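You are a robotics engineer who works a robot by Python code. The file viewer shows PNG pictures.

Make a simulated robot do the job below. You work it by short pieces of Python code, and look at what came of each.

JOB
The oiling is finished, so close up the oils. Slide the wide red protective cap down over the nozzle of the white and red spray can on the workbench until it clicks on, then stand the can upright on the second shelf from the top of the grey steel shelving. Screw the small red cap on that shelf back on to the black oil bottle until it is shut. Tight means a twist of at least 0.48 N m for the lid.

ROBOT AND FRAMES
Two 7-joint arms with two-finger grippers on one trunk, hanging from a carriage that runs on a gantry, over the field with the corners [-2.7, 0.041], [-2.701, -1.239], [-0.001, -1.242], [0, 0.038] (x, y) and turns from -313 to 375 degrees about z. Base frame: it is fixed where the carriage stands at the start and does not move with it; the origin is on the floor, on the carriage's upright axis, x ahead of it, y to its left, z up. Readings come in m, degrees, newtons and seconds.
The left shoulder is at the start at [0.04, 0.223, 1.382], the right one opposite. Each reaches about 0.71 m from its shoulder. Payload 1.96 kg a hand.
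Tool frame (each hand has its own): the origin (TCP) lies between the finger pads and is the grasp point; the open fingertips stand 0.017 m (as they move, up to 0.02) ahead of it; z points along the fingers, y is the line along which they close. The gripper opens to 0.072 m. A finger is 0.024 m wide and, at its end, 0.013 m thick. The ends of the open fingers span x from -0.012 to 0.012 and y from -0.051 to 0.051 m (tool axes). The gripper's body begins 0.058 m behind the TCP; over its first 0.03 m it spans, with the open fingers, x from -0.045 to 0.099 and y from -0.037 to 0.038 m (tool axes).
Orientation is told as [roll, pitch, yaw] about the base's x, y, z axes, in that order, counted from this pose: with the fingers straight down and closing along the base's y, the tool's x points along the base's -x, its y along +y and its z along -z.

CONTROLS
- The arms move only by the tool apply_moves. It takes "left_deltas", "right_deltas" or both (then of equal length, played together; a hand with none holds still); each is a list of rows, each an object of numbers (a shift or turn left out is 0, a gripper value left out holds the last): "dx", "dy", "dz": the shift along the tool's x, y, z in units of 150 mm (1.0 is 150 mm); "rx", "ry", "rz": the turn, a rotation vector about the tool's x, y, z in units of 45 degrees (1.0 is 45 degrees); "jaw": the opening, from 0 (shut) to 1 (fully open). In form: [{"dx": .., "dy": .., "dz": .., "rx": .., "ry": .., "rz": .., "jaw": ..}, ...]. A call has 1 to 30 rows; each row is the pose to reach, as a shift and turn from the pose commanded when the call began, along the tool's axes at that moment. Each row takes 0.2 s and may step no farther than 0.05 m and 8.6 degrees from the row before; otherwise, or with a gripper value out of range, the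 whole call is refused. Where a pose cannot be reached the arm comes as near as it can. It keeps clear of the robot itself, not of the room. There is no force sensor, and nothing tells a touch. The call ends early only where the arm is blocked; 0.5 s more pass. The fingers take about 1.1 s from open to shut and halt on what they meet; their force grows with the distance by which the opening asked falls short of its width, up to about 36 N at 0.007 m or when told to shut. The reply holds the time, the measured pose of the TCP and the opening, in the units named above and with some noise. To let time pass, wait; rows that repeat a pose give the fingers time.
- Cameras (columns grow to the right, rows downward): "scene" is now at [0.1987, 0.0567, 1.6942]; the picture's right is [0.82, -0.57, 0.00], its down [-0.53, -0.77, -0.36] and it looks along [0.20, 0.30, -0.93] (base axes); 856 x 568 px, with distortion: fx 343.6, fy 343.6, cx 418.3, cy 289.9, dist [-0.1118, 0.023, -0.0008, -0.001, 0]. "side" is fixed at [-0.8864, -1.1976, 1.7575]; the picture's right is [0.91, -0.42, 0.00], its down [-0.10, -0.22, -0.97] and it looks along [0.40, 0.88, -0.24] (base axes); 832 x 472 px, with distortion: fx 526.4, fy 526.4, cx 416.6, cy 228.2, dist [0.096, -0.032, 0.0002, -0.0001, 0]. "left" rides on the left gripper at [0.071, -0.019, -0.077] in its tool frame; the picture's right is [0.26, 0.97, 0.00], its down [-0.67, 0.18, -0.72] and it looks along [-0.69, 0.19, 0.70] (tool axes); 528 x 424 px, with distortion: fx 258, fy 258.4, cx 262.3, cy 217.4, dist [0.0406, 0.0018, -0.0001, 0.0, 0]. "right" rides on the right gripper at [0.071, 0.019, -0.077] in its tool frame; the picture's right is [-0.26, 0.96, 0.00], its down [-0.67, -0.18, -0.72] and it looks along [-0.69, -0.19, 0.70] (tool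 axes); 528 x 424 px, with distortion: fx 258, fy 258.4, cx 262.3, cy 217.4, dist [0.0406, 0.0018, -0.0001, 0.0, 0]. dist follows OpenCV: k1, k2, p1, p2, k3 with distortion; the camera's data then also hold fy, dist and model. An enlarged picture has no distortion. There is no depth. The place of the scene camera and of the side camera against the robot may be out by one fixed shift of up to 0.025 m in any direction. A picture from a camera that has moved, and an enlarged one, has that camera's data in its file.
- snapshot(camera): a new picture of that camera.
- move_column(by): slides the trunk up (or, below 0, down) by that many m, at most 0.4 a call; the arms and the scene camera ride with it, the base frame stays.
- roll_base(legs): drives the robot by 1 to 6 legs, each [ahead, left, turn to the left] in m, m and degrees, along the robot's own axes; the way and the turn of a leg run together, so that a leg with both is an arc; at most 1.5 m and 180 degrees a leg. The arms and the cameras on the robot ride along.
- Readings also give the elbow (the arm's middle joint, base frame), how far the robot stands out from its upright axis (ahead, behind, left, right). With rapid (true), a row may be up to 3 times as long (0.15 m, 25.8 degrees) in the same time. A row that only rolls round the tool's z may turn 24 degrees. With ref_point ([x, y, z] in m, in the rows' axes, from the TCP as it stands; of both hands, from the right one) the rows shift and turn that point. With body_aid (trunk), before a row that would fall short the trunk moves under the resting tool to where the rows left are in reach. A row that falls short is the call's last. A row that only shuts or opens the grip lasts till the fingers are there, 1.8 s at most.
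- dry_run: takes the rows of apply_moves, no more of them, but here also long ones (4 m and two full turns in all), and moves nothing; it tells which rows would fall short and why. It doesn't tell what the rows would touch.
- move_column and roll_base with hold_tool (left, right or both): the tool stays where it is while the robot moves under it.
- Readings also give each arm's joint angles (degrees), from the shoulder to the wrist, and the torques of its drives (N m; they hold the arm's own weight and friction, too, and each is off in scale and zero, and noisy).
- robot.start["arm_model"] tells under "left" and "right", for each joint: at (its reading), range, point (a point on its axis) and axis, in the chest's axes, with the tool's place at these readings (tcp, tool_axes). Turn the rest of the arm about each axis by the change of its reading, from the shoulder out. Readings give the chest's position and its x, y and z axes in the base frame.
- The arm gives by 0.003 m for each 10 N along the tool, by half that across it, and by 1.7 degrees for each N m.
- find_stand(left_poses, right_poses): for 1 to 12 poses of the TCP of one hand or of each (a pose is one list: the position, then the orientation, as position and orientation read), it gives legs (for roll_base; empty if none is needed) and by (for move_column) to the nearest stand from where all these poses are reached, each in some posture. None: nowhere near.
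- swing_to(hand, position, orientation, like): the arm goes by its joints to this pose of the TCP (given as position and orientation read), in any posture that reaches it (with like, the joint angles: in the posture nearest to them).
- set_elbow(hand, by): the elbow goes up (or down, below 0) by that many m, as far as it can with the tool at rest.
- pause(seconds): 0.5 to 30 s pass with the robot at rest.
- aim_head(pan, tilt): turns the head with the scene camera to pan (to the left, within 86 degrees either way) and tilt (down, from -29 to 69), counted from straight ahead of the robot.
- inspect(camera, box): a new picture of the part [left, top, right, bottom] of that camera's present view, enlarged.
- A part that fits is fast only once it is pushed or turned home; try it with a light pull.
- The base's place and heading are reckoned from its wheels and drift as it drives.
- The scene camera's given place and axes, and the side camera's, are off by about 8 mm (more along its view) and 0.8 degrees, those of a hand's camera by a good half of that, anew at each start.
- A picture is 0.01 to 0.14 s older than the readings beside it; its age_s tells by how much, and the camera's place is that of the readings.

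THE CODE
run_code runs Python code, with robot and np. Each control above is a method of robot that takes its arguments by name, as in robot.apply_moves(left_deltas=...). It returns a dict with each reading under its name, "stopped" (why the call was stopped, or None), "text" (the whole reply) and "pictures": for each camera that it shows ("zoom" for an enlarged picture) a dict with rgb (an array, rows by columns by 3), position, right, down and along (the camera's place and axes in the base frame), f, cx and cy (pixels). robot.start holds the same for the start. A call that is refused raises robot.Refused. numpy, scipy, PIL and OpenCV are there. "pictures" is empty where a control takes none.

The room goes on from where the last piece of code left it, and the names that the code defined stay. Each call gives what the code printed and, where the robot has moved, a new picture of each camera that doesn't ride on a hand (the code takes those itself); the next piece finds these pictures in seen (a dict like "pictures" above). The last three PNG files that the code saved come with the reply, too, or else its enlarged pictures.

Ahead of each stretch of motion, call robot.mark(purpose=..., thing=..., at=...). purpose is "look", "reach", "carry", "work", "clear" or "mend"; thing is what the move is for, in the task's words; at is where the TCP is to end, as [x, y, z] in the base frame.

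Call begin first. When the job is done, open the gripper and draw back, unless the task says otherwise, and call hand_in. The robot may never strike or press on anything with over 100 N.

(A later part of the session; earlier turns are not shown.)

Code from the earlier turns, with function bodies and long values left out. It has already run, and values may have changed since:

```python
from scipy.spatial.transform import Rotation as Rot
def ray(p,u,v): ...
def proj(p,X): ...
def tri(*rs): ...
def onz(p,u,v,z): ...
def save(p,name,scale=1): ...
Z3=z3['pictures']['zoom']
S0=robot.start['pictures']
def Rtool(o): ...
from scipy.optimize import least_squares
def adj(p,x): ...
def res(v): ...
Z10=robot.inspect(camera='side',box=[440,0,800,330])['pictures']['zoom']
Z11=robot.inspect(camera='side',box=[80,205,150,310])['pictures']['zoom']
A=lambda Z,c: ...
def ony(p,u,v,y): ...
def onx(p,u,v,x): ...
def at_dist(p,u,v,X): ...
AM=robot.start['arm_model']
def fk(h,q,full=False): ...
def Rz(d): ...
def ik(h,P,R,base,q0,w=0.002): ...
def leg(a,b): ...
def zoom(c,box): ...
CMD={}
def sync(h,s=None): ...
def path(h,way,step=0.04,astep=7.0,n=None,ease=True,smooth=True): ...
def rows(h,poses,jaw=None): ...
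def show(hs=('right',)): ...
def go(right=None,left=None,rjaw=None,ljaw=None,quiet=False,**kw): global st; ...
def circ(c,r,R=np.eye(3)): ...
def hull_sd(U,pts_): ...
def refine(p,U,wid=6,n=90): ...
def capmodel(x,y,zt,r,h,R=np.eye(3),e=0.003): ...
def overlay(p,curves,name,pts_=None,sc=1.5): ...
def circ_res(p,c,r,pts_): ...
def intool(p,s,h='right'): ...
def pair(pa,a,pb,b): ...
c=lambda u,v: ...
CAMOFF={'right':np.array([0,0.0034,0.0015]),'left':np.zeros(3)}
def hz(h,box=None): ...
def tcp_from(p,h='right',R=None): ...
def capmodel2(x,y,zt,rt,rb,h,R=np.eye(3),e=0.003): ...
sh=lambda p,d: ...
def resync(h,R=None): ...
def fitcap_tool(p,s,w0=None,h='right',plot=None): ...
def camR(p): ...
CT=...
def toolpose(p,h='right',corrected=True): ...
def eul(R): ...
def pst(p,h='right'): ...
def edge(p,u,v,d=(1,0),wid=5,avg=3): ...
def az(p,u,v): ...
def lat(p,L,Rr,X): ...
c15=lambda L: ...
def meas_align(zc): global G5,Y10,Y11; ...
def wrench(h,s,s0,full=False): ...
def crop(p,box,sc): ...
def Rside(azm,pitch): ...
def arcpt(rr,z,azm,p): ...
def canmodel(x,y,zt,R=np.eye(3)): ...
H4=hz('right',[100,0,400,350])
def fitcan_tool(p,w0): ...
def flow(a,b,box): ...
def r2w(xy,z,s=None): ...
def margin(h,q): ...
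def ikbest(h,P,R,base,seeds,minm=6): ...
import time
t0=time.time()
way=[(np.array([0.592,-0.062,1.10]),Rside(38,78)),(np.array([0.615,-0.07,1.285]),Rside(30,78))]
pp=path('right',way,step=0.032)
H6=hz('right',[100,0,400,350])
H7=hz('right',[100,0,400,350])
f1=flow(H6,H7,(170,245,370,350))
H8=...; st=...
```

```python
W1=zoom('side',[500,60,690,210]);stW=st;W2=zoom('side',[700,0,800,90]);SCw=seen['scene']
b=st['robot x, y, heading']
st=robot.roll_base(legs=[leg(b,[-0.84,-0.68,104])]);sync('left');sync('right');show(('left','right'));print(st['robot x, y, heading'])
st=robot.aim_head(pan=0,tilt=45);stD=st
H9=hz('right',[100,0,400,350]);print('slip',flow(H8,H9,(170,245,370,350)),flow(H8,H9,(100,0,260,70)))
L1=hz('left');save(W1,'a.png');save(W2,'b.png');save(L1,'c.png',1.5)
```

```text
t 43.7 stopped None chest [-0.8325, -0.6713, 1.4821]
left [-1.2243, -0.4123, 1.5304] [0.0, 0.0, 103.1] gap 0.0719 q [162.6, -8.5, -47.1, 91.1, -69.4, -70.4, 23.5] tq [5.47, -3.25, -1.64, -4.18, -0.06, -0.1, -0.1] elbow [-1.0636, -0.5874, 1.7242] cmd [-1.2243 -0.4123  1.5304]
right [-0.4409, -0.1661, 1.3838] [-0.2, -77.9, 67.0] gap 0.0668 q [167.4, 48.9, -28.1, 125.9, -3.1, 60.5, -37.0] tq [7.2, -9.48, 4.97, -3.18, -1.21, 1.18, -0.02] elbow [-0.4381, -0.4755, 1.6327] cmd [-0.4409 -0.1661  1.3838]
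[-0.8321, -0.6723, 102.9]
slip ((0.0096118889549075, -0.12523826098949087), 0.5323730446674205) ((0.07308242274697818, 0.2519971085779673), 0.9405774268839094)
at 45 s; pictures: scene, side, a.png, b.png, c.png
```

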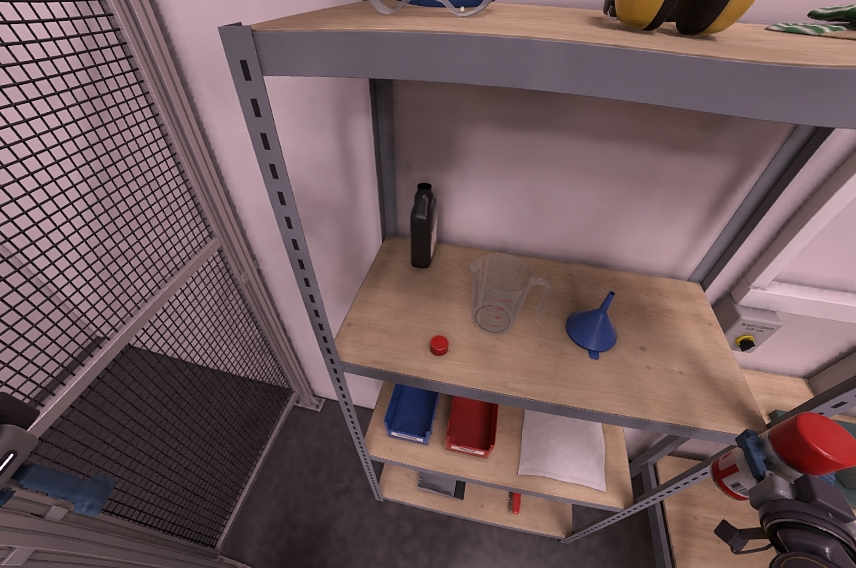

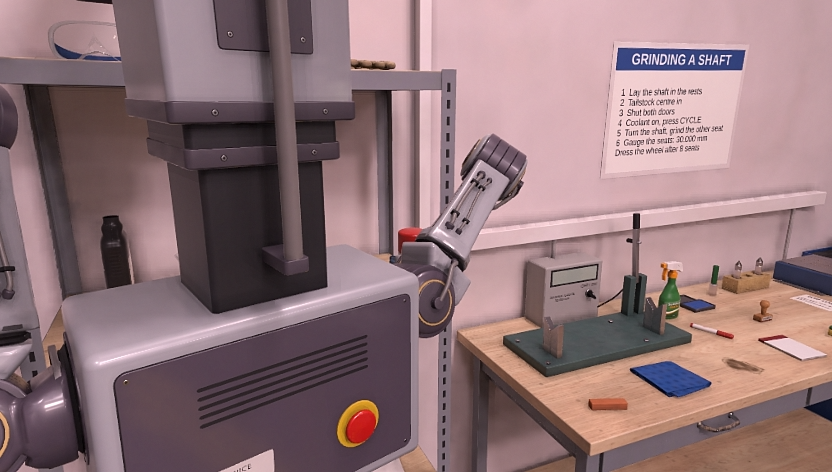

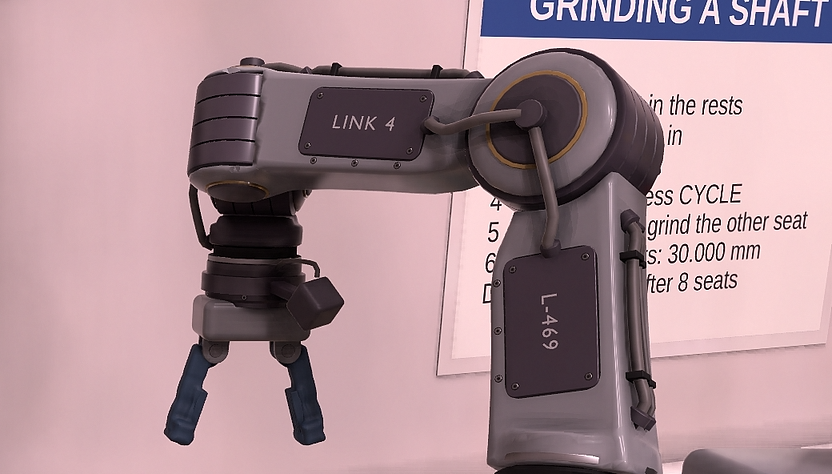

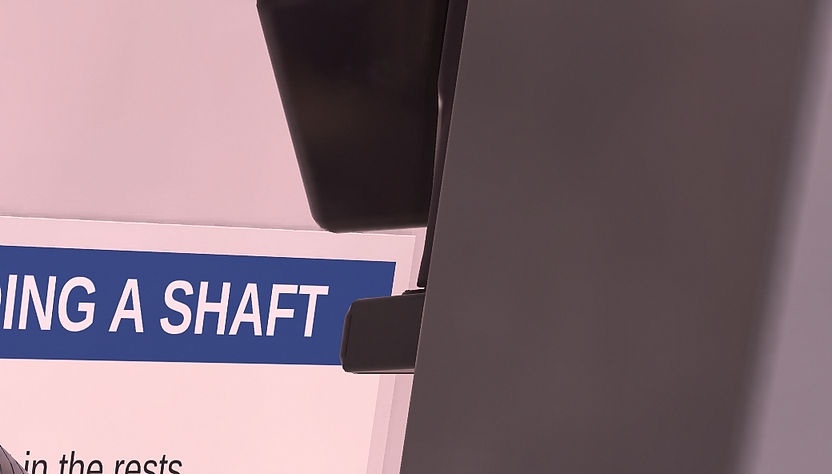

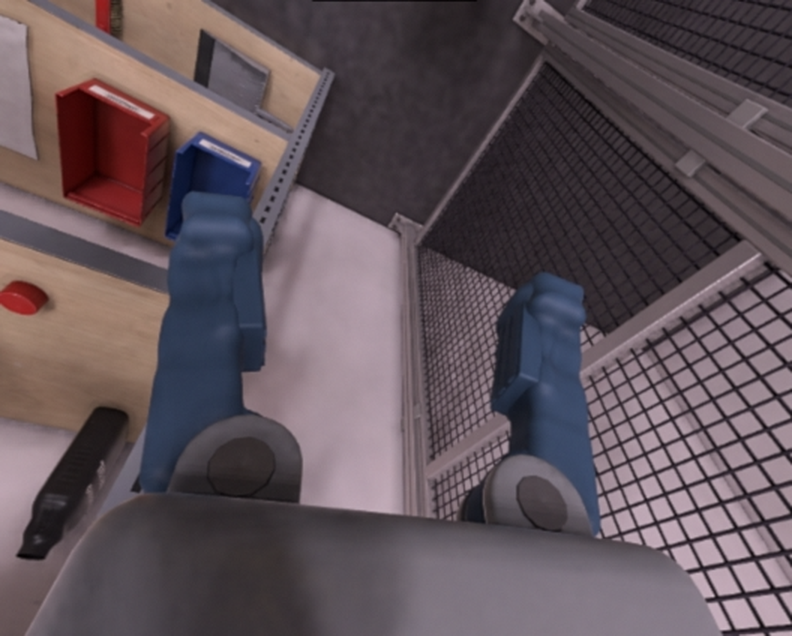

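```python
SD1=seen['scene']
V1=zoom('scene',[380,175,475,275]);V2=zoom('scene',[415,245,565,365])
V3=zoom('left',[0,255,110,385]);V4=zoom('left',[0,165,70,230]);LF=zoom('left',[85,115,410,360])
save(V1,'a.png');save(V2,'b.png');save(np.hstack([V3['rgb'],V4['rgb'],LF['rgb']]),'c.png')
print(SD1['position'])
```

```text
[-0.8938 -0.4127  1.831 ]
at 45 s; pictures: a.png, b.png, c.png
```

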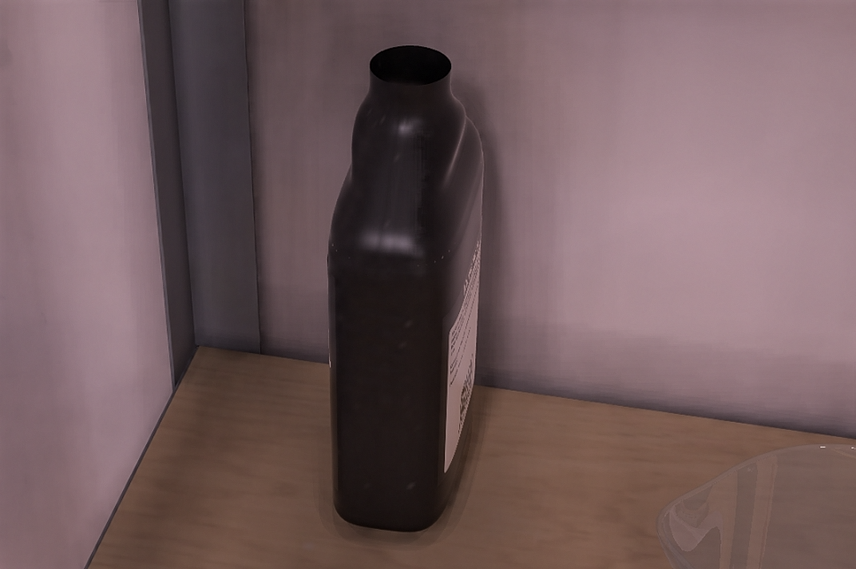

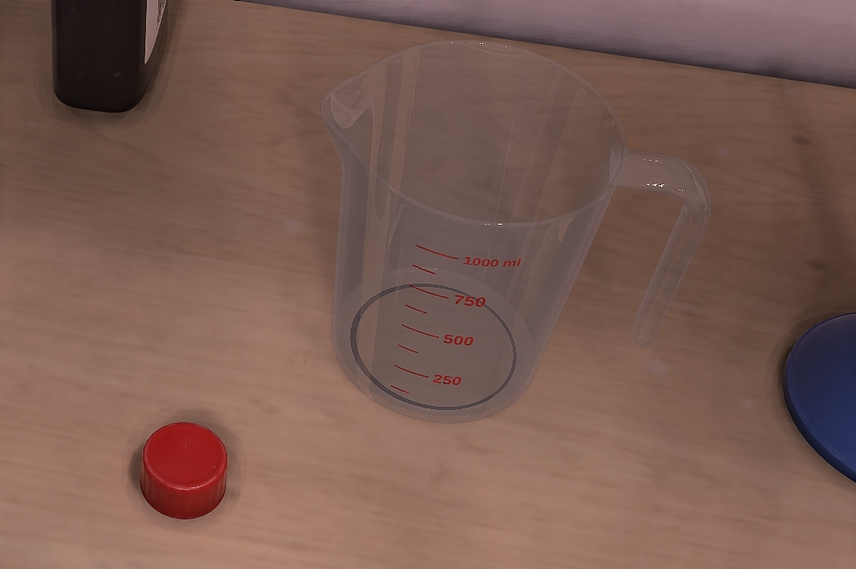

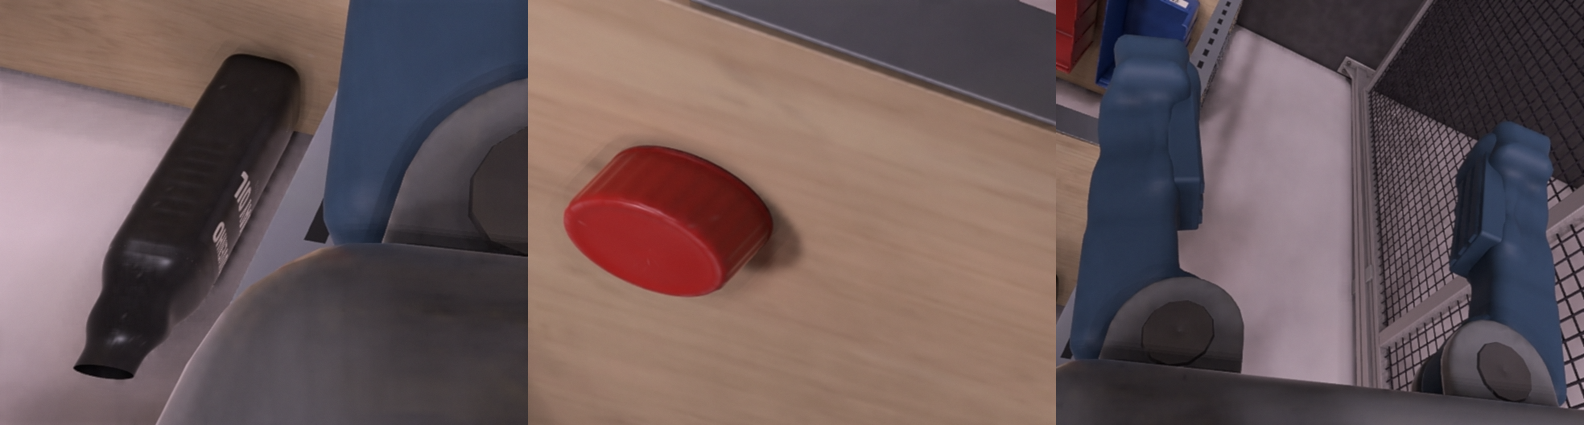

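```python
CT['left']=(intool(LF,st,'left')['position'],camR(intool(LF,st,'left')));print(CT['left'],intool(S0['left'],robot.start,'left')['position'])
TL=intool(LF,st,'left')
prs=[('pivot',(1177-1056,335),(1504-1056,371)),('pad rear near',(1203-1056,178),(1479-1056,234)),('pad rear far',(1199-1056,229),(1453-1056,272)),('tip outer',(1119-1056,37),(1550-1056,135))]
for dy in(0,0.001,0.002,0.003,-0.001):
    T=dict(TL,position=CT['left'][0]+[0,dy,0]);print(dy,[pair(T,a,T,b)[0] for n,a,b in prs],[round(pair(T,a,T,b)[1][0],5) for n,a,b in prs])
shift=np.array([0.002,0.02,0])
for nm,sf in (('world',shift),('none',0*shift),('robot',Rz(103)@shift)):
    print(nm,'neck',tri(ray(sh(V1,sf),410.5,65),ray(V3,103,372),ray(A(Z11,1),395,52.5)),'cap',tri(ray(sh(V2,sf),185,455),ray(V4,644-528,247),ray(A(Z3,1),422,394)))
    print('   scene+left',tri(ray(sh(V1,sf),410.5,65),ray(V3,103,372)),tri(ray(sh(V2,sf),185,455),ray(V4,644-528,247)))
print('left+side',tri(ray(V3,103,372),ray(A(Z11,1),395,52.5)),tri(ray(V4,644-528,247),ray(A(Z3,1),422,394)))
Wc=A(W1,1);Pl=np.array(stW['left_position']);print('wrist top',at_dist(Wc,240,66,Pl)[2]-at_dist(Wc,245,443,Pl)[2]-0.017,at_dist(Wc,245,443,Pl),Pl)
```

```text
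(array([ 0.0712, -0.019 , -0.079 ]), array([[ 0.2619, -0.6737, -0.6911],
       [ 0.9652,  0.184 ,  0.1864],
       [ 0.0016, -0.7158,  0.6984]])) [ 0.0705 -0.0188 -0.0773]
0 [array([ 0.0068, -0.0266, -0.0518]), array([ 0.0061, -0.03  , -0.021 ]), array([-0.0078, -0.0299, -0.0227]), array([ 0.0125, -0.0564,  0.0128])] [5e-05, 0.00069, 0.00033, 0.00026]
0.001 [array([ 0.0102, -0.0252, -0.0533]), array([ 0.0095, -0.0284, -0.024 ]), array([-0.0036, -0.0283, -0.0257]), array([ 0.0156, -0.0535,  0.008 ])] [4e-05, 0.00065, 0.00032, 0.00025]
0.002 [array([ 0.0136, -0.0238, -0.0547]), array([ 0.013 , -0.0268, -0.0271]), array([ 0.0005, -0.0268, -0.0286]), array([ 0.0187, -0.0505,  0.0031])] [4e-05, 0.00061, 0.0003, 0.00023]
0.003 [array([ 0.0169, -0.0224, -0.0561]), array([ 0.0164, -0.0252, -0.0302]), array([ 0.0047, -0.0252, -0.0316]), array([ 0.0218, -0.0475, -0.0017])] [4e-05, 0.00058, 0.00028, 0.00022]
-0.001 [array([ 0.0034, -0.028 , -0.0504]), array([ 0.0027, -0.0316, -0.0179]), array([-0.012 , -0.0315, -0.0197]), array([ 0.0094, -0.0594,  0.0176])] [5e-05, 0.00072, 0.00035, 0.00027]
world neck (array([-1.0449,  0.3114,  1.4463]), [0.0028668494083472947, 0.0019883739499781073, 0.00472423032144446]) cap (array([-0.9477,  0.0273,  1.2529]), [0.002670820843615316, 0.002755374246780029, 0.004517225387716438])
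   scene+left (array([-1.0425,  0.3136,  1.4464]), [5.096133139988107e-05, 5.096133139995138e-05]) (array([-0.9454,  0.0283,  1.2533]), [0.0013481573980836884, 0.0013481573980834965])
none neck (array([-1.0459,  0.2909,  1.4493]), [0.002399120869793166, 0.0018182724123141814, 0.0013615673307887939]) cap (array([-0.9503,  0.0092,  1.2597]), [0.004244638345917726, 0.004969394447833417, 0.0015129233325609438])
   scene+left (array([-1.0453,  0.2916,  1.4493]), [0.002005322987215694, 0.002005322987216002]) (array([-0.9502,  0.008 ,  1.2619]), [0.004512119042969612, 0.004512119042969563])
robot neck (array([-1.0518,  0.2676,  1.4562]), [0.008235090850800878, 0.000794988908544694, 0.007471229223849348]) cap (array([-0.9583, -0.0016,  1.2672]), [0.008692320062568131, 0.0048919350811119314, 0.008856840284794408])
   scene+left (array([-1.0554,  0.2585,  1.4607]), [0.0038540161040966883, 0.0038540161040964134]) (array([-0.9653, -0.0145,  1.2824]), [0.00026269131754251833, 0.000262691317542461])
left+side (array([-1.047 ,  0.2892,  1.4503]), [0.0010243163564356355, 0.0010243163564356993]) (array([-0.9503,  0.0171,  1.2574]), [0.002323741939074708, 0.002323741939074697])
wrist top 0.24033865617079841 [-0.1648 -0.2367  1.5124] [-0.1657 -0.236   1.5325]
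at 45 s; pictures: none, as the robot has not moved
```

```python
CT['left']=(np.array([0.0708,-0.0189,-0.078]),CT['left'][1]);CAMOFF['left']=np.array([-0.005,0.0019,0.004])
ZS=1.232
V1s,V2s,SDs=sh(V1,shift),sh(V2,shift),sh(SD1,shift)
for n,(p,u,v) in dict(FL=(SDs,341,362),FR=(SDs,757,432),Fm=(SDs,550,399),BL=(V1s,199,346),BR=(SDs,700,283),bFL=(V1s,334,505),bF1=(V1s,360,526),bF2=(V1s,412,531),bFR=(V1s,440,515),bR=(V1s,460,478),bBR=(V1s,474,430),jug=(V2s,433,346),jugL=(V2s,331,335),funnel=(SDs,592,329),funR=(SDs,618,333)).items():
    print(n,onz(p,u,v,ZS))
print('spout',onz(V2s,322,105,1.378),'handle',onz(V2s,710,200,1.36),'jug rim front',onz(V2s,490,224,1.378))
yf=onz(SDs,550,399,ZS)[1]
print('top beam',[ony(SDs,u,v,yf) for u,v in[(262,75),(430,82),(700,108),(430,39)]],'post',ony(SDs,238,80,yf),ony(SDs,263,80,yf))
print('neck dia',np.linalg.norm(onz(V1s,370,64,1.4464)-onz(V1s,451,66,1.4464)),'cap dia',np.linalg.norm(onz(V2s,142,462,1.248)-onz(V2s,228,464,1.248)))
for v_,l_,r_ in((160,352,462),(260,328,None),(400,331,None)): print(ony(V1s,l_,v_,0.305))
V5=zoom('scene',[200,0,480,130]);V6=zoom('scene',[560,250,856,470])
Z3c=A(Z11,1)
for u,v in[(366,280),(472,270),(352,170),(355,105),(449,95),(400,178),(400,320)]: print('side',ony(Z3c,u,v,0.30))
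print('rear',onx(V1s,483,160,-1.02),onx(V1s,480,250,-1.016),onx(V1s,449,335,-1.016),onx(V1s,466,112,-1.035))
```

```text
FL [-1.1353 -0.0502  1.232 ]
FR [-0.3135 -0.0358  1.232 ]
Fm [-0.7157 -0.04    1.232 ]
BL [-1.17    0.3896  1.232 ]
BR [-0.2869  0.39    1.232 ]
bFL [-1.0701  0.282   1.232 ]
bF1 [-1.0545  0.2701  1.232 ]
bF2 [-1.0299  0.2722  1.232 ]
bFR [-1.0194  0.2864  1.232 ]
bR [-1.0155  0.3153  1.232 ]
bBR [-1.0161  0.3533  1.232 ]
jug [-0.8416  0.1377  1.232 ]
jugL [-0.8913  0.1334  1.232 ]
funnel [-0.6145  0.1574  1.232 ]
funR [-0.5548  0.1584  1.232 ]
spout [-0.9113  0.1346  1.378 ] handle [-0.7446  0.1323  1.36  ] jug rim front [-0.8366  0.0779  1.378 ]
top beam [array([-1.1439, -0.04  ,  1.7508]), array([-0.963 , -0.04  ,  1.7492]), array([-0.7203, -0.04  ,  1.7518]), array([-0.9636, -0.04  ,  1.7851])] post [-1.176  -0.04    1.7458] [-1.1442 -0.04    1.7458]
neck dia 0.033007087985329565 cap dia 0.038551567922784795
[-1.0654  0.305   1.4048]
[-1.0767  0.305   1.3535]
[-1.0766  0.305   1.2763]
side [-1.078   0.3     1.3205]
side [-1.0258  0.3     1.3193]
side [-1.0768  0.3     1.3837]
side [-1.0708  0.3     1.4199]
side [-1.0252  0.3     1.4208]
side [-1.0545  0.3     1.3765]
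side [-1.0645  0.3     1.2951]
rear [-1.02    0.3674  1.3749] [-1.016   0.3464  1.3413] [-1.016   0.2761  1.3434] [-1.035   0.403   1.3774]
at 45 s; pictures: 123_zoom.png, 124_zoom.png
```

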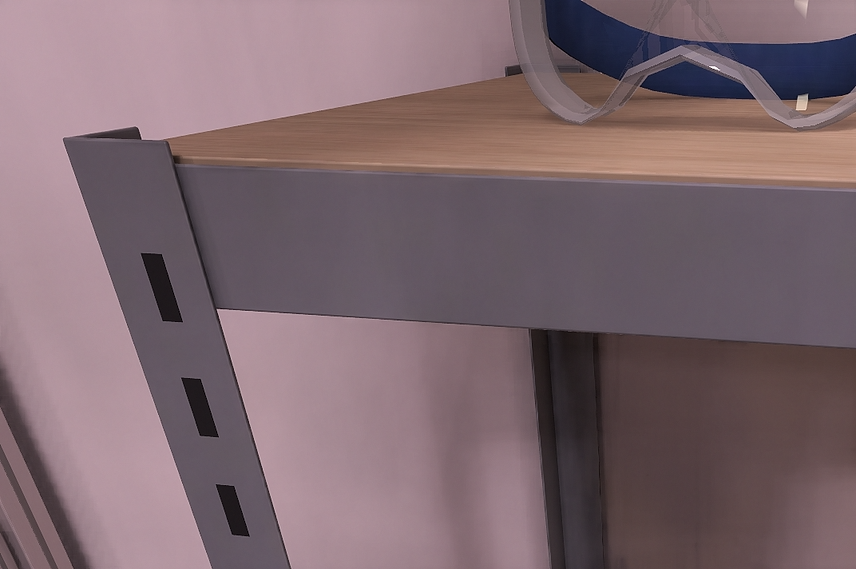

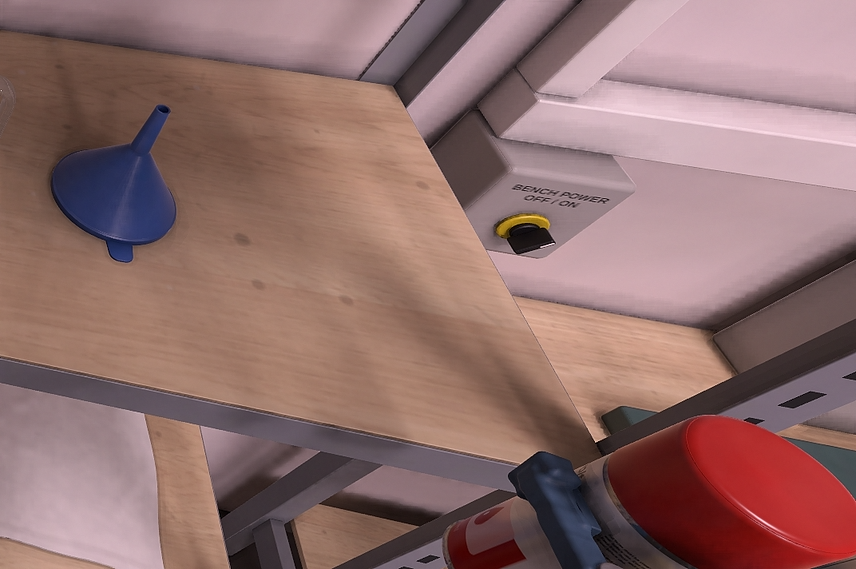

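```python
S=(-0.835,-0.355,110.0)
def toD(P,R):
    "pose at stand S -> the same pose on the robot where it stands now"
    h=st['robot x, y, heading'][2];B=Rz(h-S[2]);return B@(np.array(P)-[S[0],S[1],0])+[*st['chest position'][:2],0],B@R
def wpath(h,way,**kw):
    "interpolate the wrist rather than the TCP"
    keep=CMD[h];w=lambda P,R:np.array(P)-0.173*R[:,2]
    CMD[h]=(w(*keep),keep[1]);pp=path(h,[(w(P,R),R) for P,R in way],**kw);CMD[h]=keep
    return [(P+0.173*R[:,2],R) for P,R in pp]
def chk(h,pp,base=None,q=None,every=1):
    base=base or (*st['chest position'][:2],st['robot x, y, heading'][2],st['chest position'][2]);q=st[h+'_joint angles'] if q is None else q
    last=CMD[h]
    for i,(P,R) in enumerate(pp):
        q,e,ea,J=ik(h,P,R,base,q)
        if i%every==0 or i==len(pp)-1: print(i,P,q.round(0),round(e,4),round(ea,1),'elbow',J[3].round(2),'step',round(np.linalg.norm(P-last[0]),3))
        last=(P,R)
    return q
sync('left');sync('right')
PL,RLp=toD((-1.045,0.12,1.375),Rside(90,82));print(PL)
ppL=wpath('left',[(PL,RLp)],step=0.03,astep=7)
q=chk('left',ppL)
print(robot.dry_run(left_deltas=rows('left',ppL))['text'])
bS=(*S,1.482)
for P in [(-1.045,0.12,1.375),(-1.045,0.2,1.355),(-1.045,0.285,1.343),(-1.03,0.15,1.348),(-0.975,0.02,1.343)]:
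    q,e,ea,J=ik('left',P,Rside(90,82),bS,q);print(P,q.round(0),round(e,4),round(ea,1),J[3].round(2))
q=st['right_joint angles']
for P,R in [((-0.46,0.185,1.337),Rside(68,78)),((-0.48,0.135,1.35),Rside(68,78)),((-0.55,0.08,1.42),Rside(85,50)),((-0.75,0.03,1.38),Rside(110,15)),((-0.946,0.027,1.32),Rside(130,0)),((-0.946,0.027,1.25),Rside(130,0)),((-0.975,0.03,1.478),Rside(130,0))]:
    q,e,ea,J=ik('right',P,R,bS,q);print(P,q.round(0),round(e,4),round(ea,1),J[3].round(2))
```

```text
[-0.9826 -0.1741  1.375 ]
0 [-1.217  -0.4008  1.5195] [162. -12. -49.  95. -68. -64.  20.] 0.0 0.0 elbow [-1.05 -0.58  1.72] step 0.018
1 [-1.2013 -0.3776  1.4991] [160. -17. -49. 101. -65. -53.  16.] 0.0 0.0 elbow [-1.03 -0.57  1.72] step 0.035
2 [-1.1852 -0.3547  1.4805] [159. -21. -47. 106. -63. -42.  13.] 0.0 0.0 elbow [-1.01 -0.56  1.71] step 0.034
3 [-1.1688 -0.3323  1.4639] [160. -23. -42. 110. -57. -33.  10.] 0.0 0.0 elbow [-1.   -0.56  1.71] step 0.032
4 [-1.1519 -0.3106  1.449 ] [161. -23. -34. 114. -50. -23.   8.] 0.0 0.0 elbow [-1.   -0.56  1.71] step 0.031
5 [-1.1346 -0.2898  1.4358] [161. -23. -28. 116. -44. -14.   7.] 0.0 0.0 elbow [-0.99 -0.56  1.71] step 0.03
6 [-1.1169 -0.2701  1.4242] [160. -23. -22. 118. -40.  -4.   6.] 0.0 0.0 elbow [-0.99 -0.56  1.7 ] step 0.029
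7 [-1.0989 -0.2517  1.4141] [159. -23. -17. 119. -35.   6.   6.] 0.0 0.0 elbow [-0.99 -0.55  1.7 ] step 0.028
8 [-1.0805 -0.2346  1.4053] [157. -23. -11. 119. -30.  16.   7.] 0.0 0.0 elbow [-0.99 -0.54  1.69] step 0.027
9 [-1.0619 -0.2191  1.3977] [154. -23.  -6. 119. -24.  25.   8.] 0.0 0.0 elbow [-0.99 -0.53  1.69] step 0.025
10 [-1.0429 -0.2053  1.3911] [151. -23.  -1. 118. -18.  34.   9.] 0.0 0.0 elbow [-0.99 -0.52  1.68] step 0.024
11 [-1.0237 -0.1933  1.3853] [147. -23.   4. 116. -10.  42.  11.] 0.0 0.0 elbow [-0.99 -0.51  1.67] step 0.023
12 [-1.0042 -0.1831  1.3802] [143. -23.   9. 113.  -1.  50.  13.] 0.0 0.0 elbow [-0.99 -0.5   1.65] step 0.023
13 [-0.9895 -0.1767  1.3766] [139. -23.  12. 111.   5.  56.  14.] 0.0 0.0 elbow [-0.99 -0.49  1.64] step 0.016
14 [-0.9826 -0.1741  1.375 ] [137. -23.  13. 110.   9.  58.  15.] 0.0 0.0 elbow [-1.   -0.48  1.64] step 0.008
every row is in reach
(-1.045, 0.12, 1.375) [137. -23.  13. 110.   9.  58.  15.] 0.0 0.0 [-1.02 -0.19  1.64]
(-1.045, 0.2, 1.355) [122. -23.   8.  84.   4.  46.   9.] 0.0 0.0 [-1.03 -0.15  1.58]
(-1.045, 0.285, 1.343) [ 99. -22.   2.  40.   2.  24.   3.] 0.0 0.0 [-1.05 -0.13  1.49]
(-1.03, 0.15, 1.348) [127. -19.  17.  99.  10.  56.   7.] 0.0 0.0 [-1.04 -0.16  1.61]
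(-0.975, 0.02, 1.343) [125. -23.  44. 124.  84.  65.  62.] 0.0079 3.3 [-1.01 -0.16  1.6 ]
(-0.46, 0.185, 1.337) [153.  48. -34. 120. -20.  65. -38.] 0.0 0.0 [-0.48 -0.08  1.62]
(-0.48, 0.135, 1.35) [142.  26. -45. 134. -37.  74. -27.] 0.0 0.0 [-0.57 -0.05  1.65]
(-0.55, 0.08, 1.42) [127. -17. -96. 144. -84.  14. -18.] 0.0033 0.7 [-0.76 -0.07  1.64]
(-0.75, 0.03, 1.38) [170. -23. -17. 133. -31. -24.   7.] 0.0049 1.0 [-0.75 -0.21  1.72]
(-0.946, 0.027, 1.32) [145. -23.  16.  93. -12. -46.  15.] 0.0 0.0 [-0.8  -0.13  1.66]
(-0.946, 0.027, 1.25) [133. -23.  18.  92.  -2. -37.  10.] 0.0 0.0 [-0.81 -0.1   1.62]
(-0.975, 0.03, 1.478) [152. -16.  26.  73.  -3. -76.  13.] 0.0 0.0 [-0.76 -0.14  1.69]
at 45 s; pictures: scene, side
```

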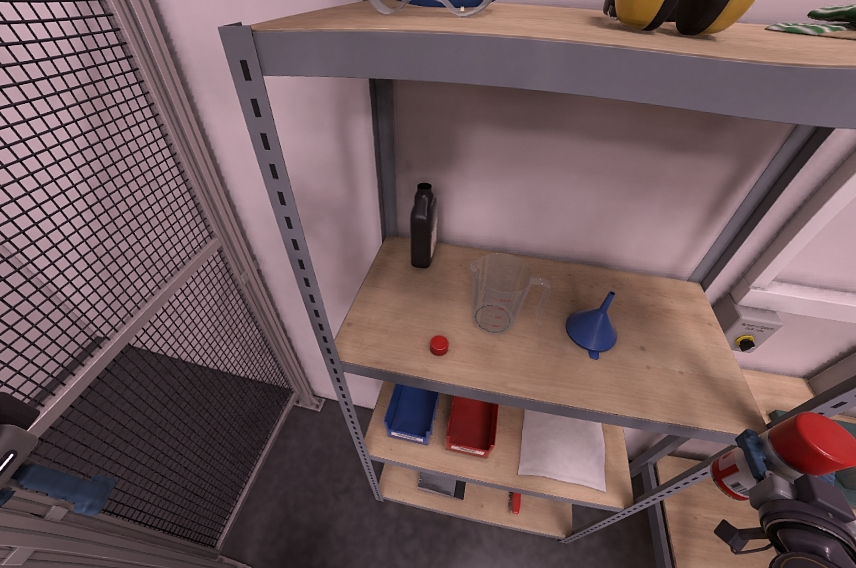

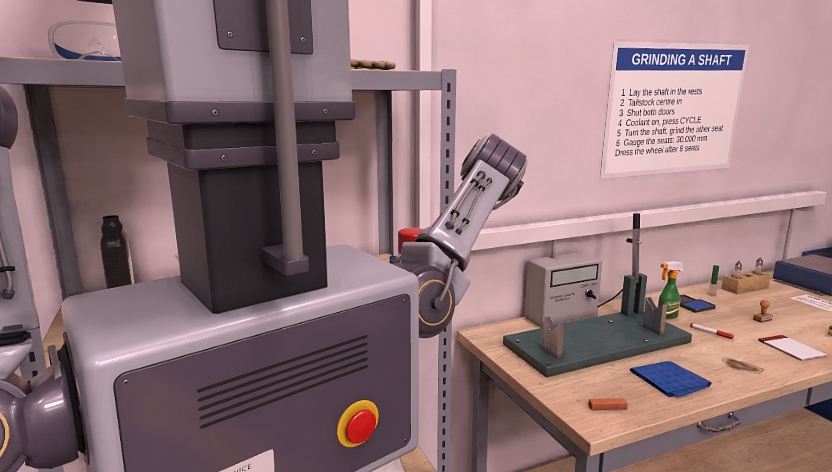

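```python
for P,a in [((-0.975,0.02,1.343),90),((-0.985,0.03,1.343),85),((-0.99,0.04,1.343),85),((-1.045,0.285,1.343),90)]:
    m=ikbest('left',P,Rside(a,82),bS,[[120,10,50,120,40,70,30],[60,40,60,110,40,20,0]]);print(P,a,round(m[0]),m[1].round(0),m[2][3].round(2))
    m=ikbest('right',(P[0],P[1]+0.015,1.478),Rside(130,0),bS,[[150,0,30,70,0,-70,0]]);print('   right',round(m[0]),m[1].round(0),m[2][3].round(2))
robot.mark(purpose='reach',thing='black oil bottle',at=[-1.045,0.285,1.343])
go(left=ppL)
L2=hz('left');save(L2,'a.png',1.5)
```

```text
(-0.975, 0.02, 1.343) 90 17 [ 94.  16.  72. 127.  60.  88. -14.] [-1.19 -0.17  1.49]
   right 8 [149. -15.  36.  68.  31. -76. -13.] [-0.77 -0.13  1.68]
(-0.985, 0.03, 1.343) 85 17 [122.  -3.  43. 127.  44.  79.  10.] [-1.11 -0.17  1.6 ]
   right 6 [148. -17.  29.  65.  13. -79.   1.] [-0.78 -0.13  1.68]
(-0.99, 0.04, 1.343) 85 19 [124.  -2.  23. 125. -30.  77. -49.] [-1.12 -0.17  1.61]
   right 5 [145. -18.  23.  61.  -3. -81.  12.] [-0.78 -0.12  1.67]
(-1.045, 0.285, 1.343) 90 23 [ 76.  -0.  88.  40.  -6.  21. -94.] [-1.12 -0.15  1.42]
   right -92 [111. -16.   6.  12.  -0. -76.  -3.] [-0.79 -0.04  1.55]
t 49.5 stopped None chest [-0.8329, -0.6714, 1.4818]
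left [-0.9831, -0.1739, 1.3762] [1.7, -81.9, 81.4] gap 0.0719 q [133.7, -11.1, 19.8, 109.4, 4.7, 58.4, -2.9] tq [7.73, 3.53, 0.8, -3.49, -0.26, 0.94, -0.01] elbow [-1.0466, -0.4772, 1.6382] cmd [-0.9826 -0.1741  1.375 ]
at 49 s; pictures: scene, side, a.png
```

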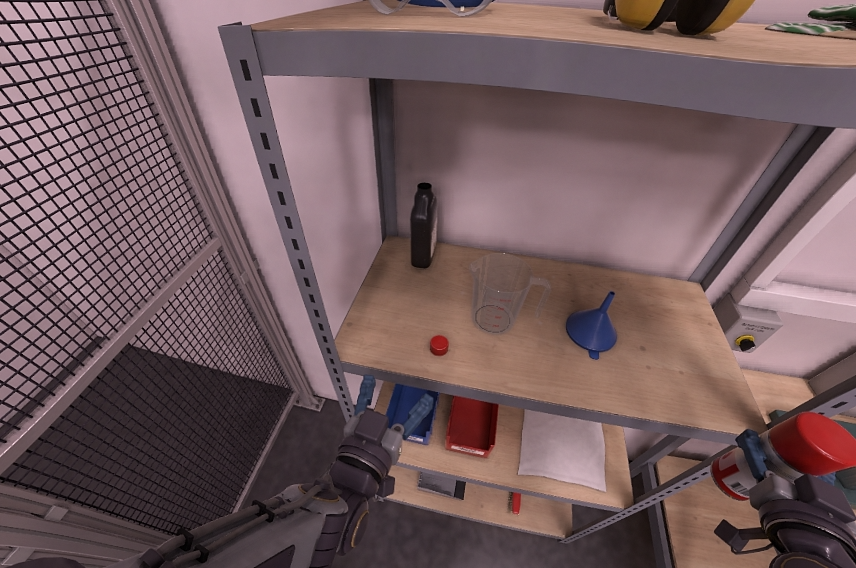

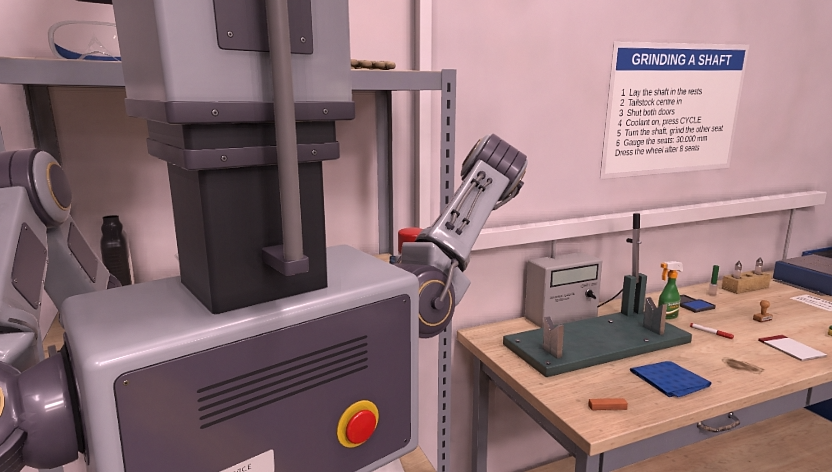

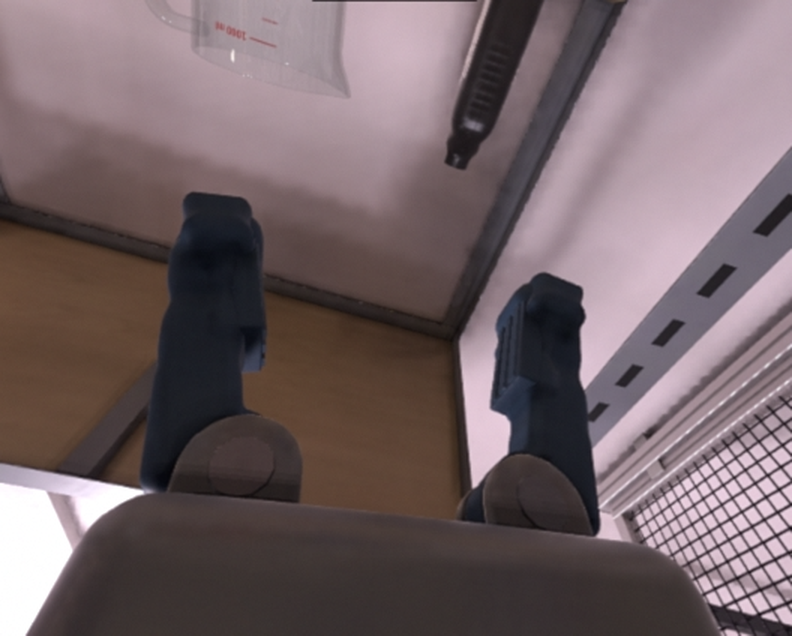

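```python
S=(-0.828,-0.345,112.0)
robot.mark(purpose='carry',thing='white and red spray can to the second shelf from the top',at=[-0.455,0.17,1.337])
PR,RRp=toD((-0.455,0.17,1.372),Rside(65,78));print(PR)
resync('right',Rtool(st['right_orientation']))
pp=path('right',[(PR,RRp)],step=0.025,astep=4)
d=robot.dry_run(right_deltas=rows('right',pp));print(d['text'])
go(right=pp)
H10=hz('right',[100,0,400,350]);print('slip',flow(H9,H10,(170,245,370,350)),flow(H9,H10,(100,0,260,70)))
b=st['robot x, y, heading']
for f in (0,.25,.5,.75,1):
    h=b[2]+f*(S[2]-b[2]);o=np.array(b[:2])*(1-f)+f*np.array(S[:2]);T=lambda P:o+Rz(h-b[2])[:2,:2]@(np.array(P[:2])-b[:2])
    print(f,'can',T(st['right_position']),'relbow',T(st['right_elbow']),'left',T(st['left_position']),'lwrist',T(CMD['left'][0]-0.173*CMD['left'][1][:,2]),'lelbow',T(st['left_elbow']))
```

```text
[-0.3831 -0.2219  1.372 ]
every row is in reach
t 51.2 stopped None chest [-0.8339, -0.6718, 1.4835]
right [-0.3855, -0.2221, 1.3712] [-0.4, -77.8, 56.3] gap 0.0668 q [162.6, 37.9, -40.2, 130.5, -2.3, 66.6, -17.5] tq [6.97, -8.54, 2.52, -3.25, -0.53, 1.52, 0.04] elbow [-0.4741, -0.4657, 1.6636] cmd [-0.3831 -0.2219  1.372 ]
slip ((-0.04999047776450993, -0.11090230259519984), 0.8169246826348482) ((-0.040120368947185625, -0.0019140946244533552), 0.9427690466245016)
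0 can [-0.3855 -0.2221] relbow [-0.4741 -0.4657] left [-0.9839 -0.1739] lwrist [-1.0038 -0.3441] lelbow [-1.0476 -0.4751]
0.25 can [-0.4026 -0.1229] relbow [-0.4815 -0.3698] left [-1.0025 -0.0985] lwrist [-1.0155 -0.2693] lelbow [-1.0542 -0.402 ]
0.5 can [-0.4204 -0.0244] relbow [-0.4894 -0.2743] left [-1.0208 -0.0238] lwrist [-1.0271 -0.1951] lelbow [-1.0604 -0.3291]
0.75 can [-0.4389  0.0733] relbow [-0.4979 -0.1791] left [-1.0388  0.05  ] lwrist [-1.0382 -0.1213] lelbow [-1.0662 -0.2566]
1 can [-0.4579  0.1702] relbow [-0.5069 -0.0843] left [-1.0564  0.1232] lwrist [-1.0491 -0.048 ] lelbow [-1.0717 -0.1843]
at 51 s; pictures: scene, side, 132_zoom.png
```

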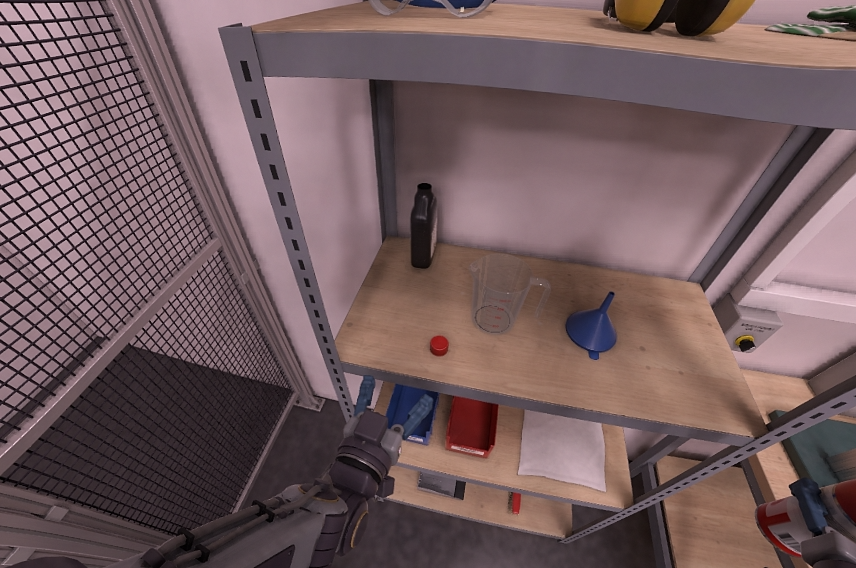

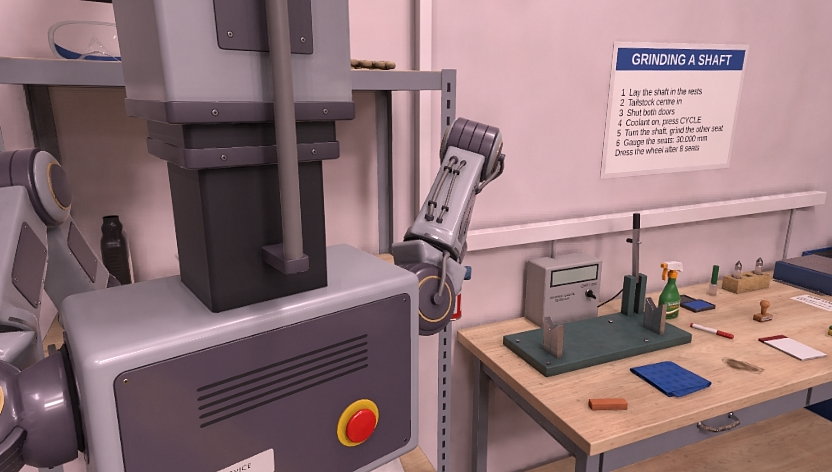

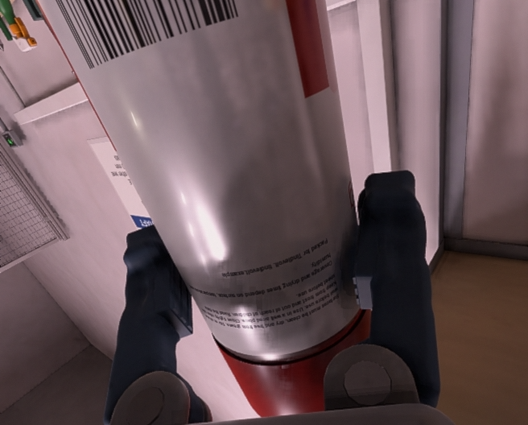

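```python
st=robot.roll_base(legs=[leg(st['robot x, y, heading'],S)]);print(st['robot x, y, heading']);sync('left');sync('right');show(('left','right'))
H11=hz('right',[100,0,400,350]);print('slip',flow(H10,H11,(170,245,370,350)),flow(H10,H11,(100,0,260,70)))
save(hz('left'),'a.png',1.5);save(hz('right'),'b.png',1.5)
```

```text
[-0.8316, -0.3353, 112.2]
t 53.5 stopped None chest [-0.8298, -0.3371, 1.4842]
left [-1.0552, 0.1331, 1.3747] [1.5, -81.8, 90.4] gap 0.0719 q [133.6, -11.2, 19.6, 109.5, 4.4, 58.6, -2.9] tq [8.19, 4.6, 1.09, -3.15, -0.16, 0.89, -0.02] elbow [-1.0677, -0.173, 1.6399] cmd [-1.0552  0.1331  1.3747]
right [-0.4569, 0.1758, 1.3711] [-0.6, -77.8, 65.3] gap 0.0668 q [162.5, 37.9, -40.3, 130.6, -2.5, 66.7, -17.6] tq [6.57, -9.09, 2.43, -3.27, -0.47, 1.49, 0.0] elbow [-0.5059, -0.0776, 1.6632] cmd [-0.4569  0.1758  1.3711]
slip ((0.0520008214804335, 0.011138122634605452), 0.8027178955078125) ((-0.010975000536831203, 0.12967319097920438), 0.9569698890050252)
at 53 s; pictures: scene, side, a.png, b.png
```

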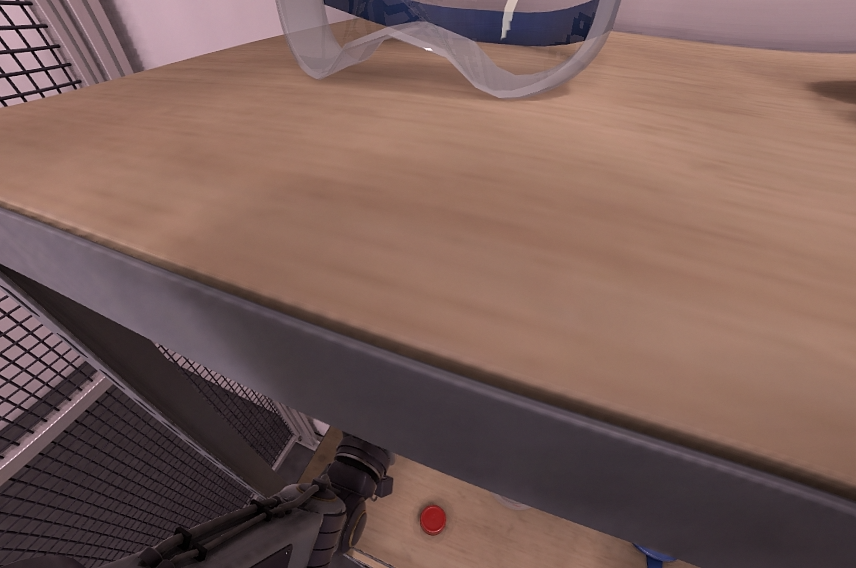

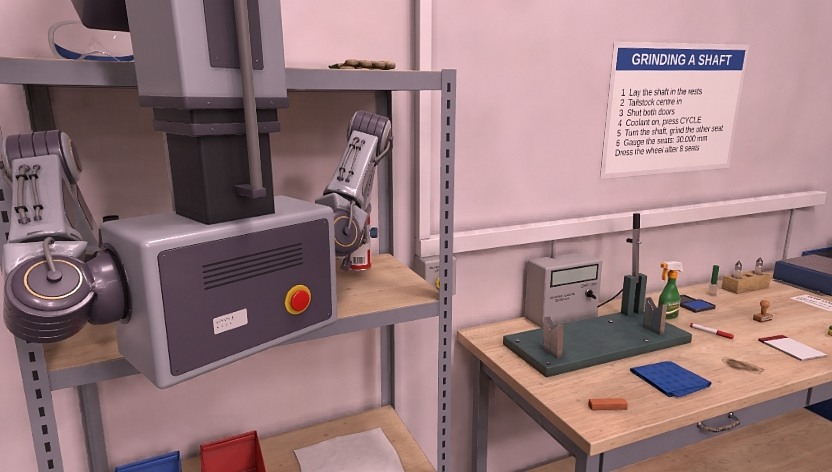

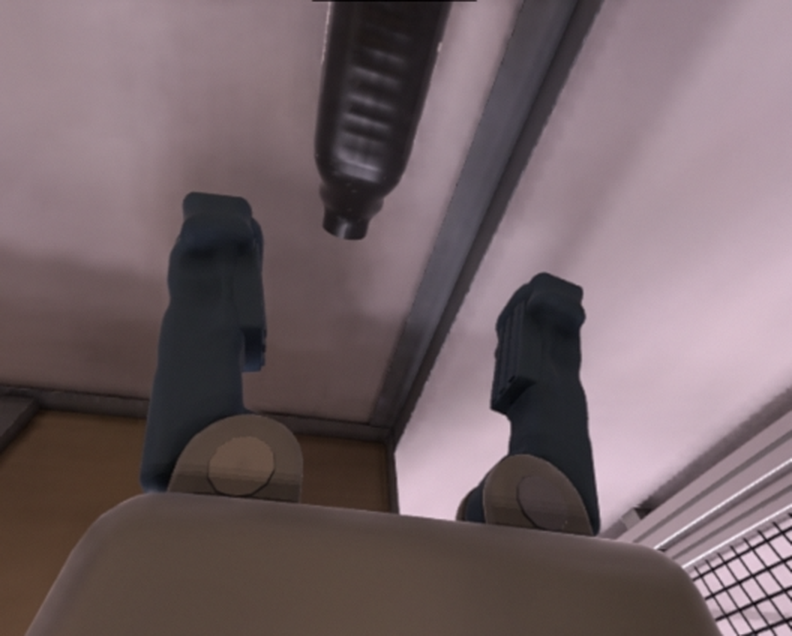

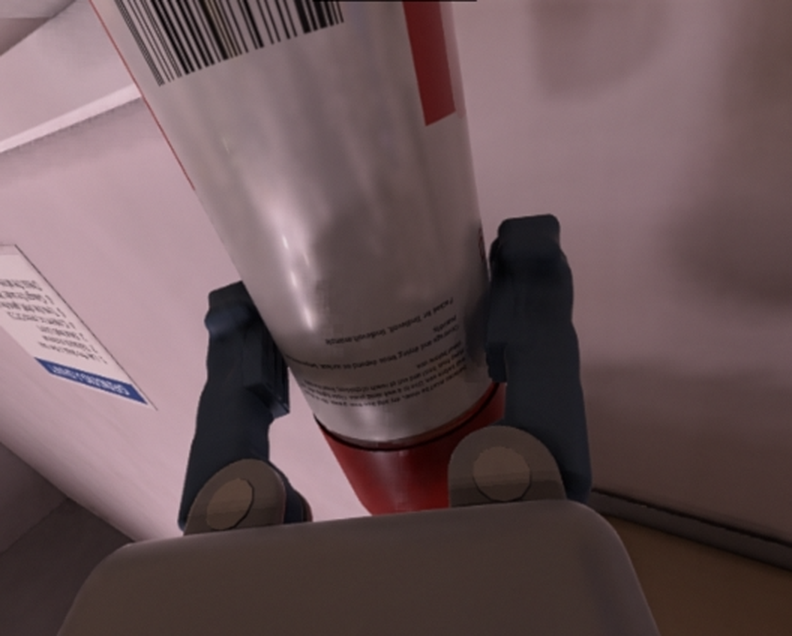

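```python
robot.mark(purpose='look',thing='second shelf from the top',at=st['right_position'])
st=robot.aim_head(pan=0,tilt=68.5);sync('left');sync('right');show(('left','right'))
U1=zoom('side',[330,205,410,290]);save(U1,'a.png')
```

```text
t 54.7 stopped None chest [-0.8299, -0.3366, 1.4842]
left [-1.0553, 0.1336, 1.3748] [1.4, -81.9, 90.3] gap 0.0719 q [133.6, -11.2, 19.6, 109.4, 4.4, 58.6, -2.9] tq [7.74, 4.05, 1.04, -3.28, -0.17, 0.9, -0.04] elbow [-1.0677, -0.173, 1.6399] cmd [-1.0553  0.1336  1.3748]
right [-0.4569, 0.1773, 1.3705] [-0.5, -77.9, 65.2] gap 0.0668 q [162.5, 37.9, -40.3, 130.5, -2.5, 66.7, -17.6] tq [6.58, -8.83, 2.51, -3.23, -0.53, 1.45, 0.0] elbow [-0.5059, -0.0776, 1.6632] cmd [-0.4569  0.1773  1.3705]
at 55 s; pictures: scene, side, a.png
```

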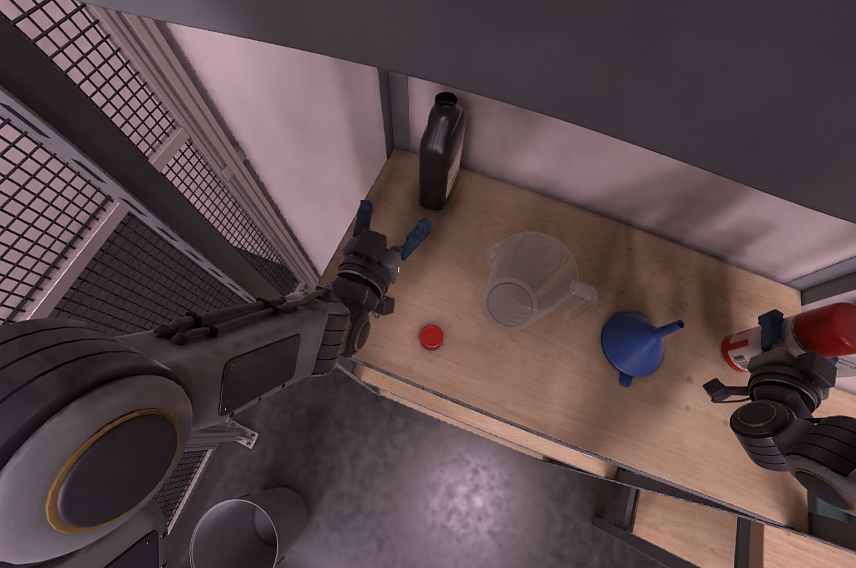

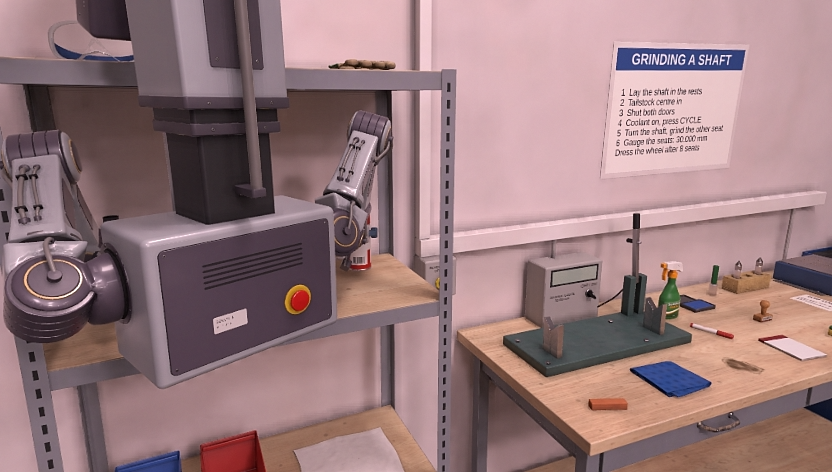

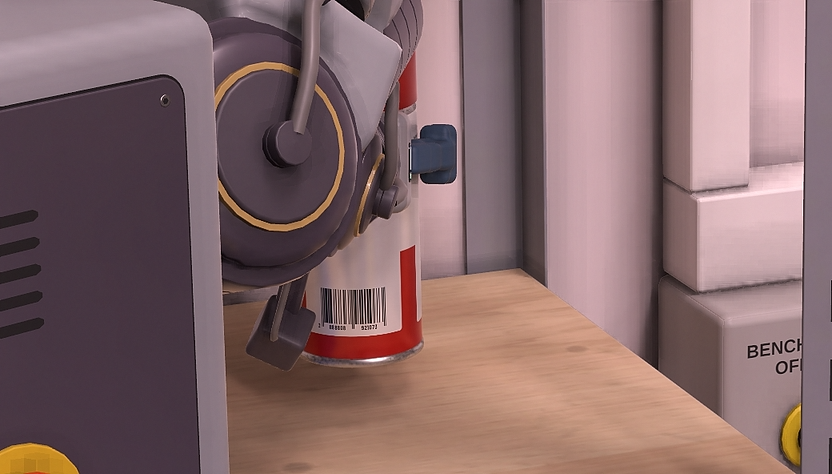

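```python
robot.mark(purpose='carry',thing='white and red spray can to the second shelf from the top',at=[-0.457,0.177,1.336])
RP=Rside(64.8,78);CMD['right']=(np.array(st['right_position']),Rtool(st['right_orientation']))
P0=CMD['right'][0].copy();RP=CMD['right'][1]
go(right=[(np.r_[P0[:2],z],RP) for z in (1.365,1.356,1.348,1.343,1.341)]);stE=st
U2=zoom('side',[330,205,410,290]);save(U2,'a.png')
```

```text
t 56.3 stopped None chest [-0.8299, -0.3366, 1.4842]
right [-0.456, 0.1763, 1.342] [-0.5, -77.9, 65.3] gap 0.0668 q [151.0, 37.7, -38.4, 128.1, -8.1, 71.2, -15.2] tq [7.06, -8.73, 1.15, -3.12, -0.56, 1.53, 0.04] elbow [-0.5177, -0.0473, 1.6449] cmd [-0.4569  0.1773  1.341 ]
at 56 s; pictures: scene, side, a.png
```

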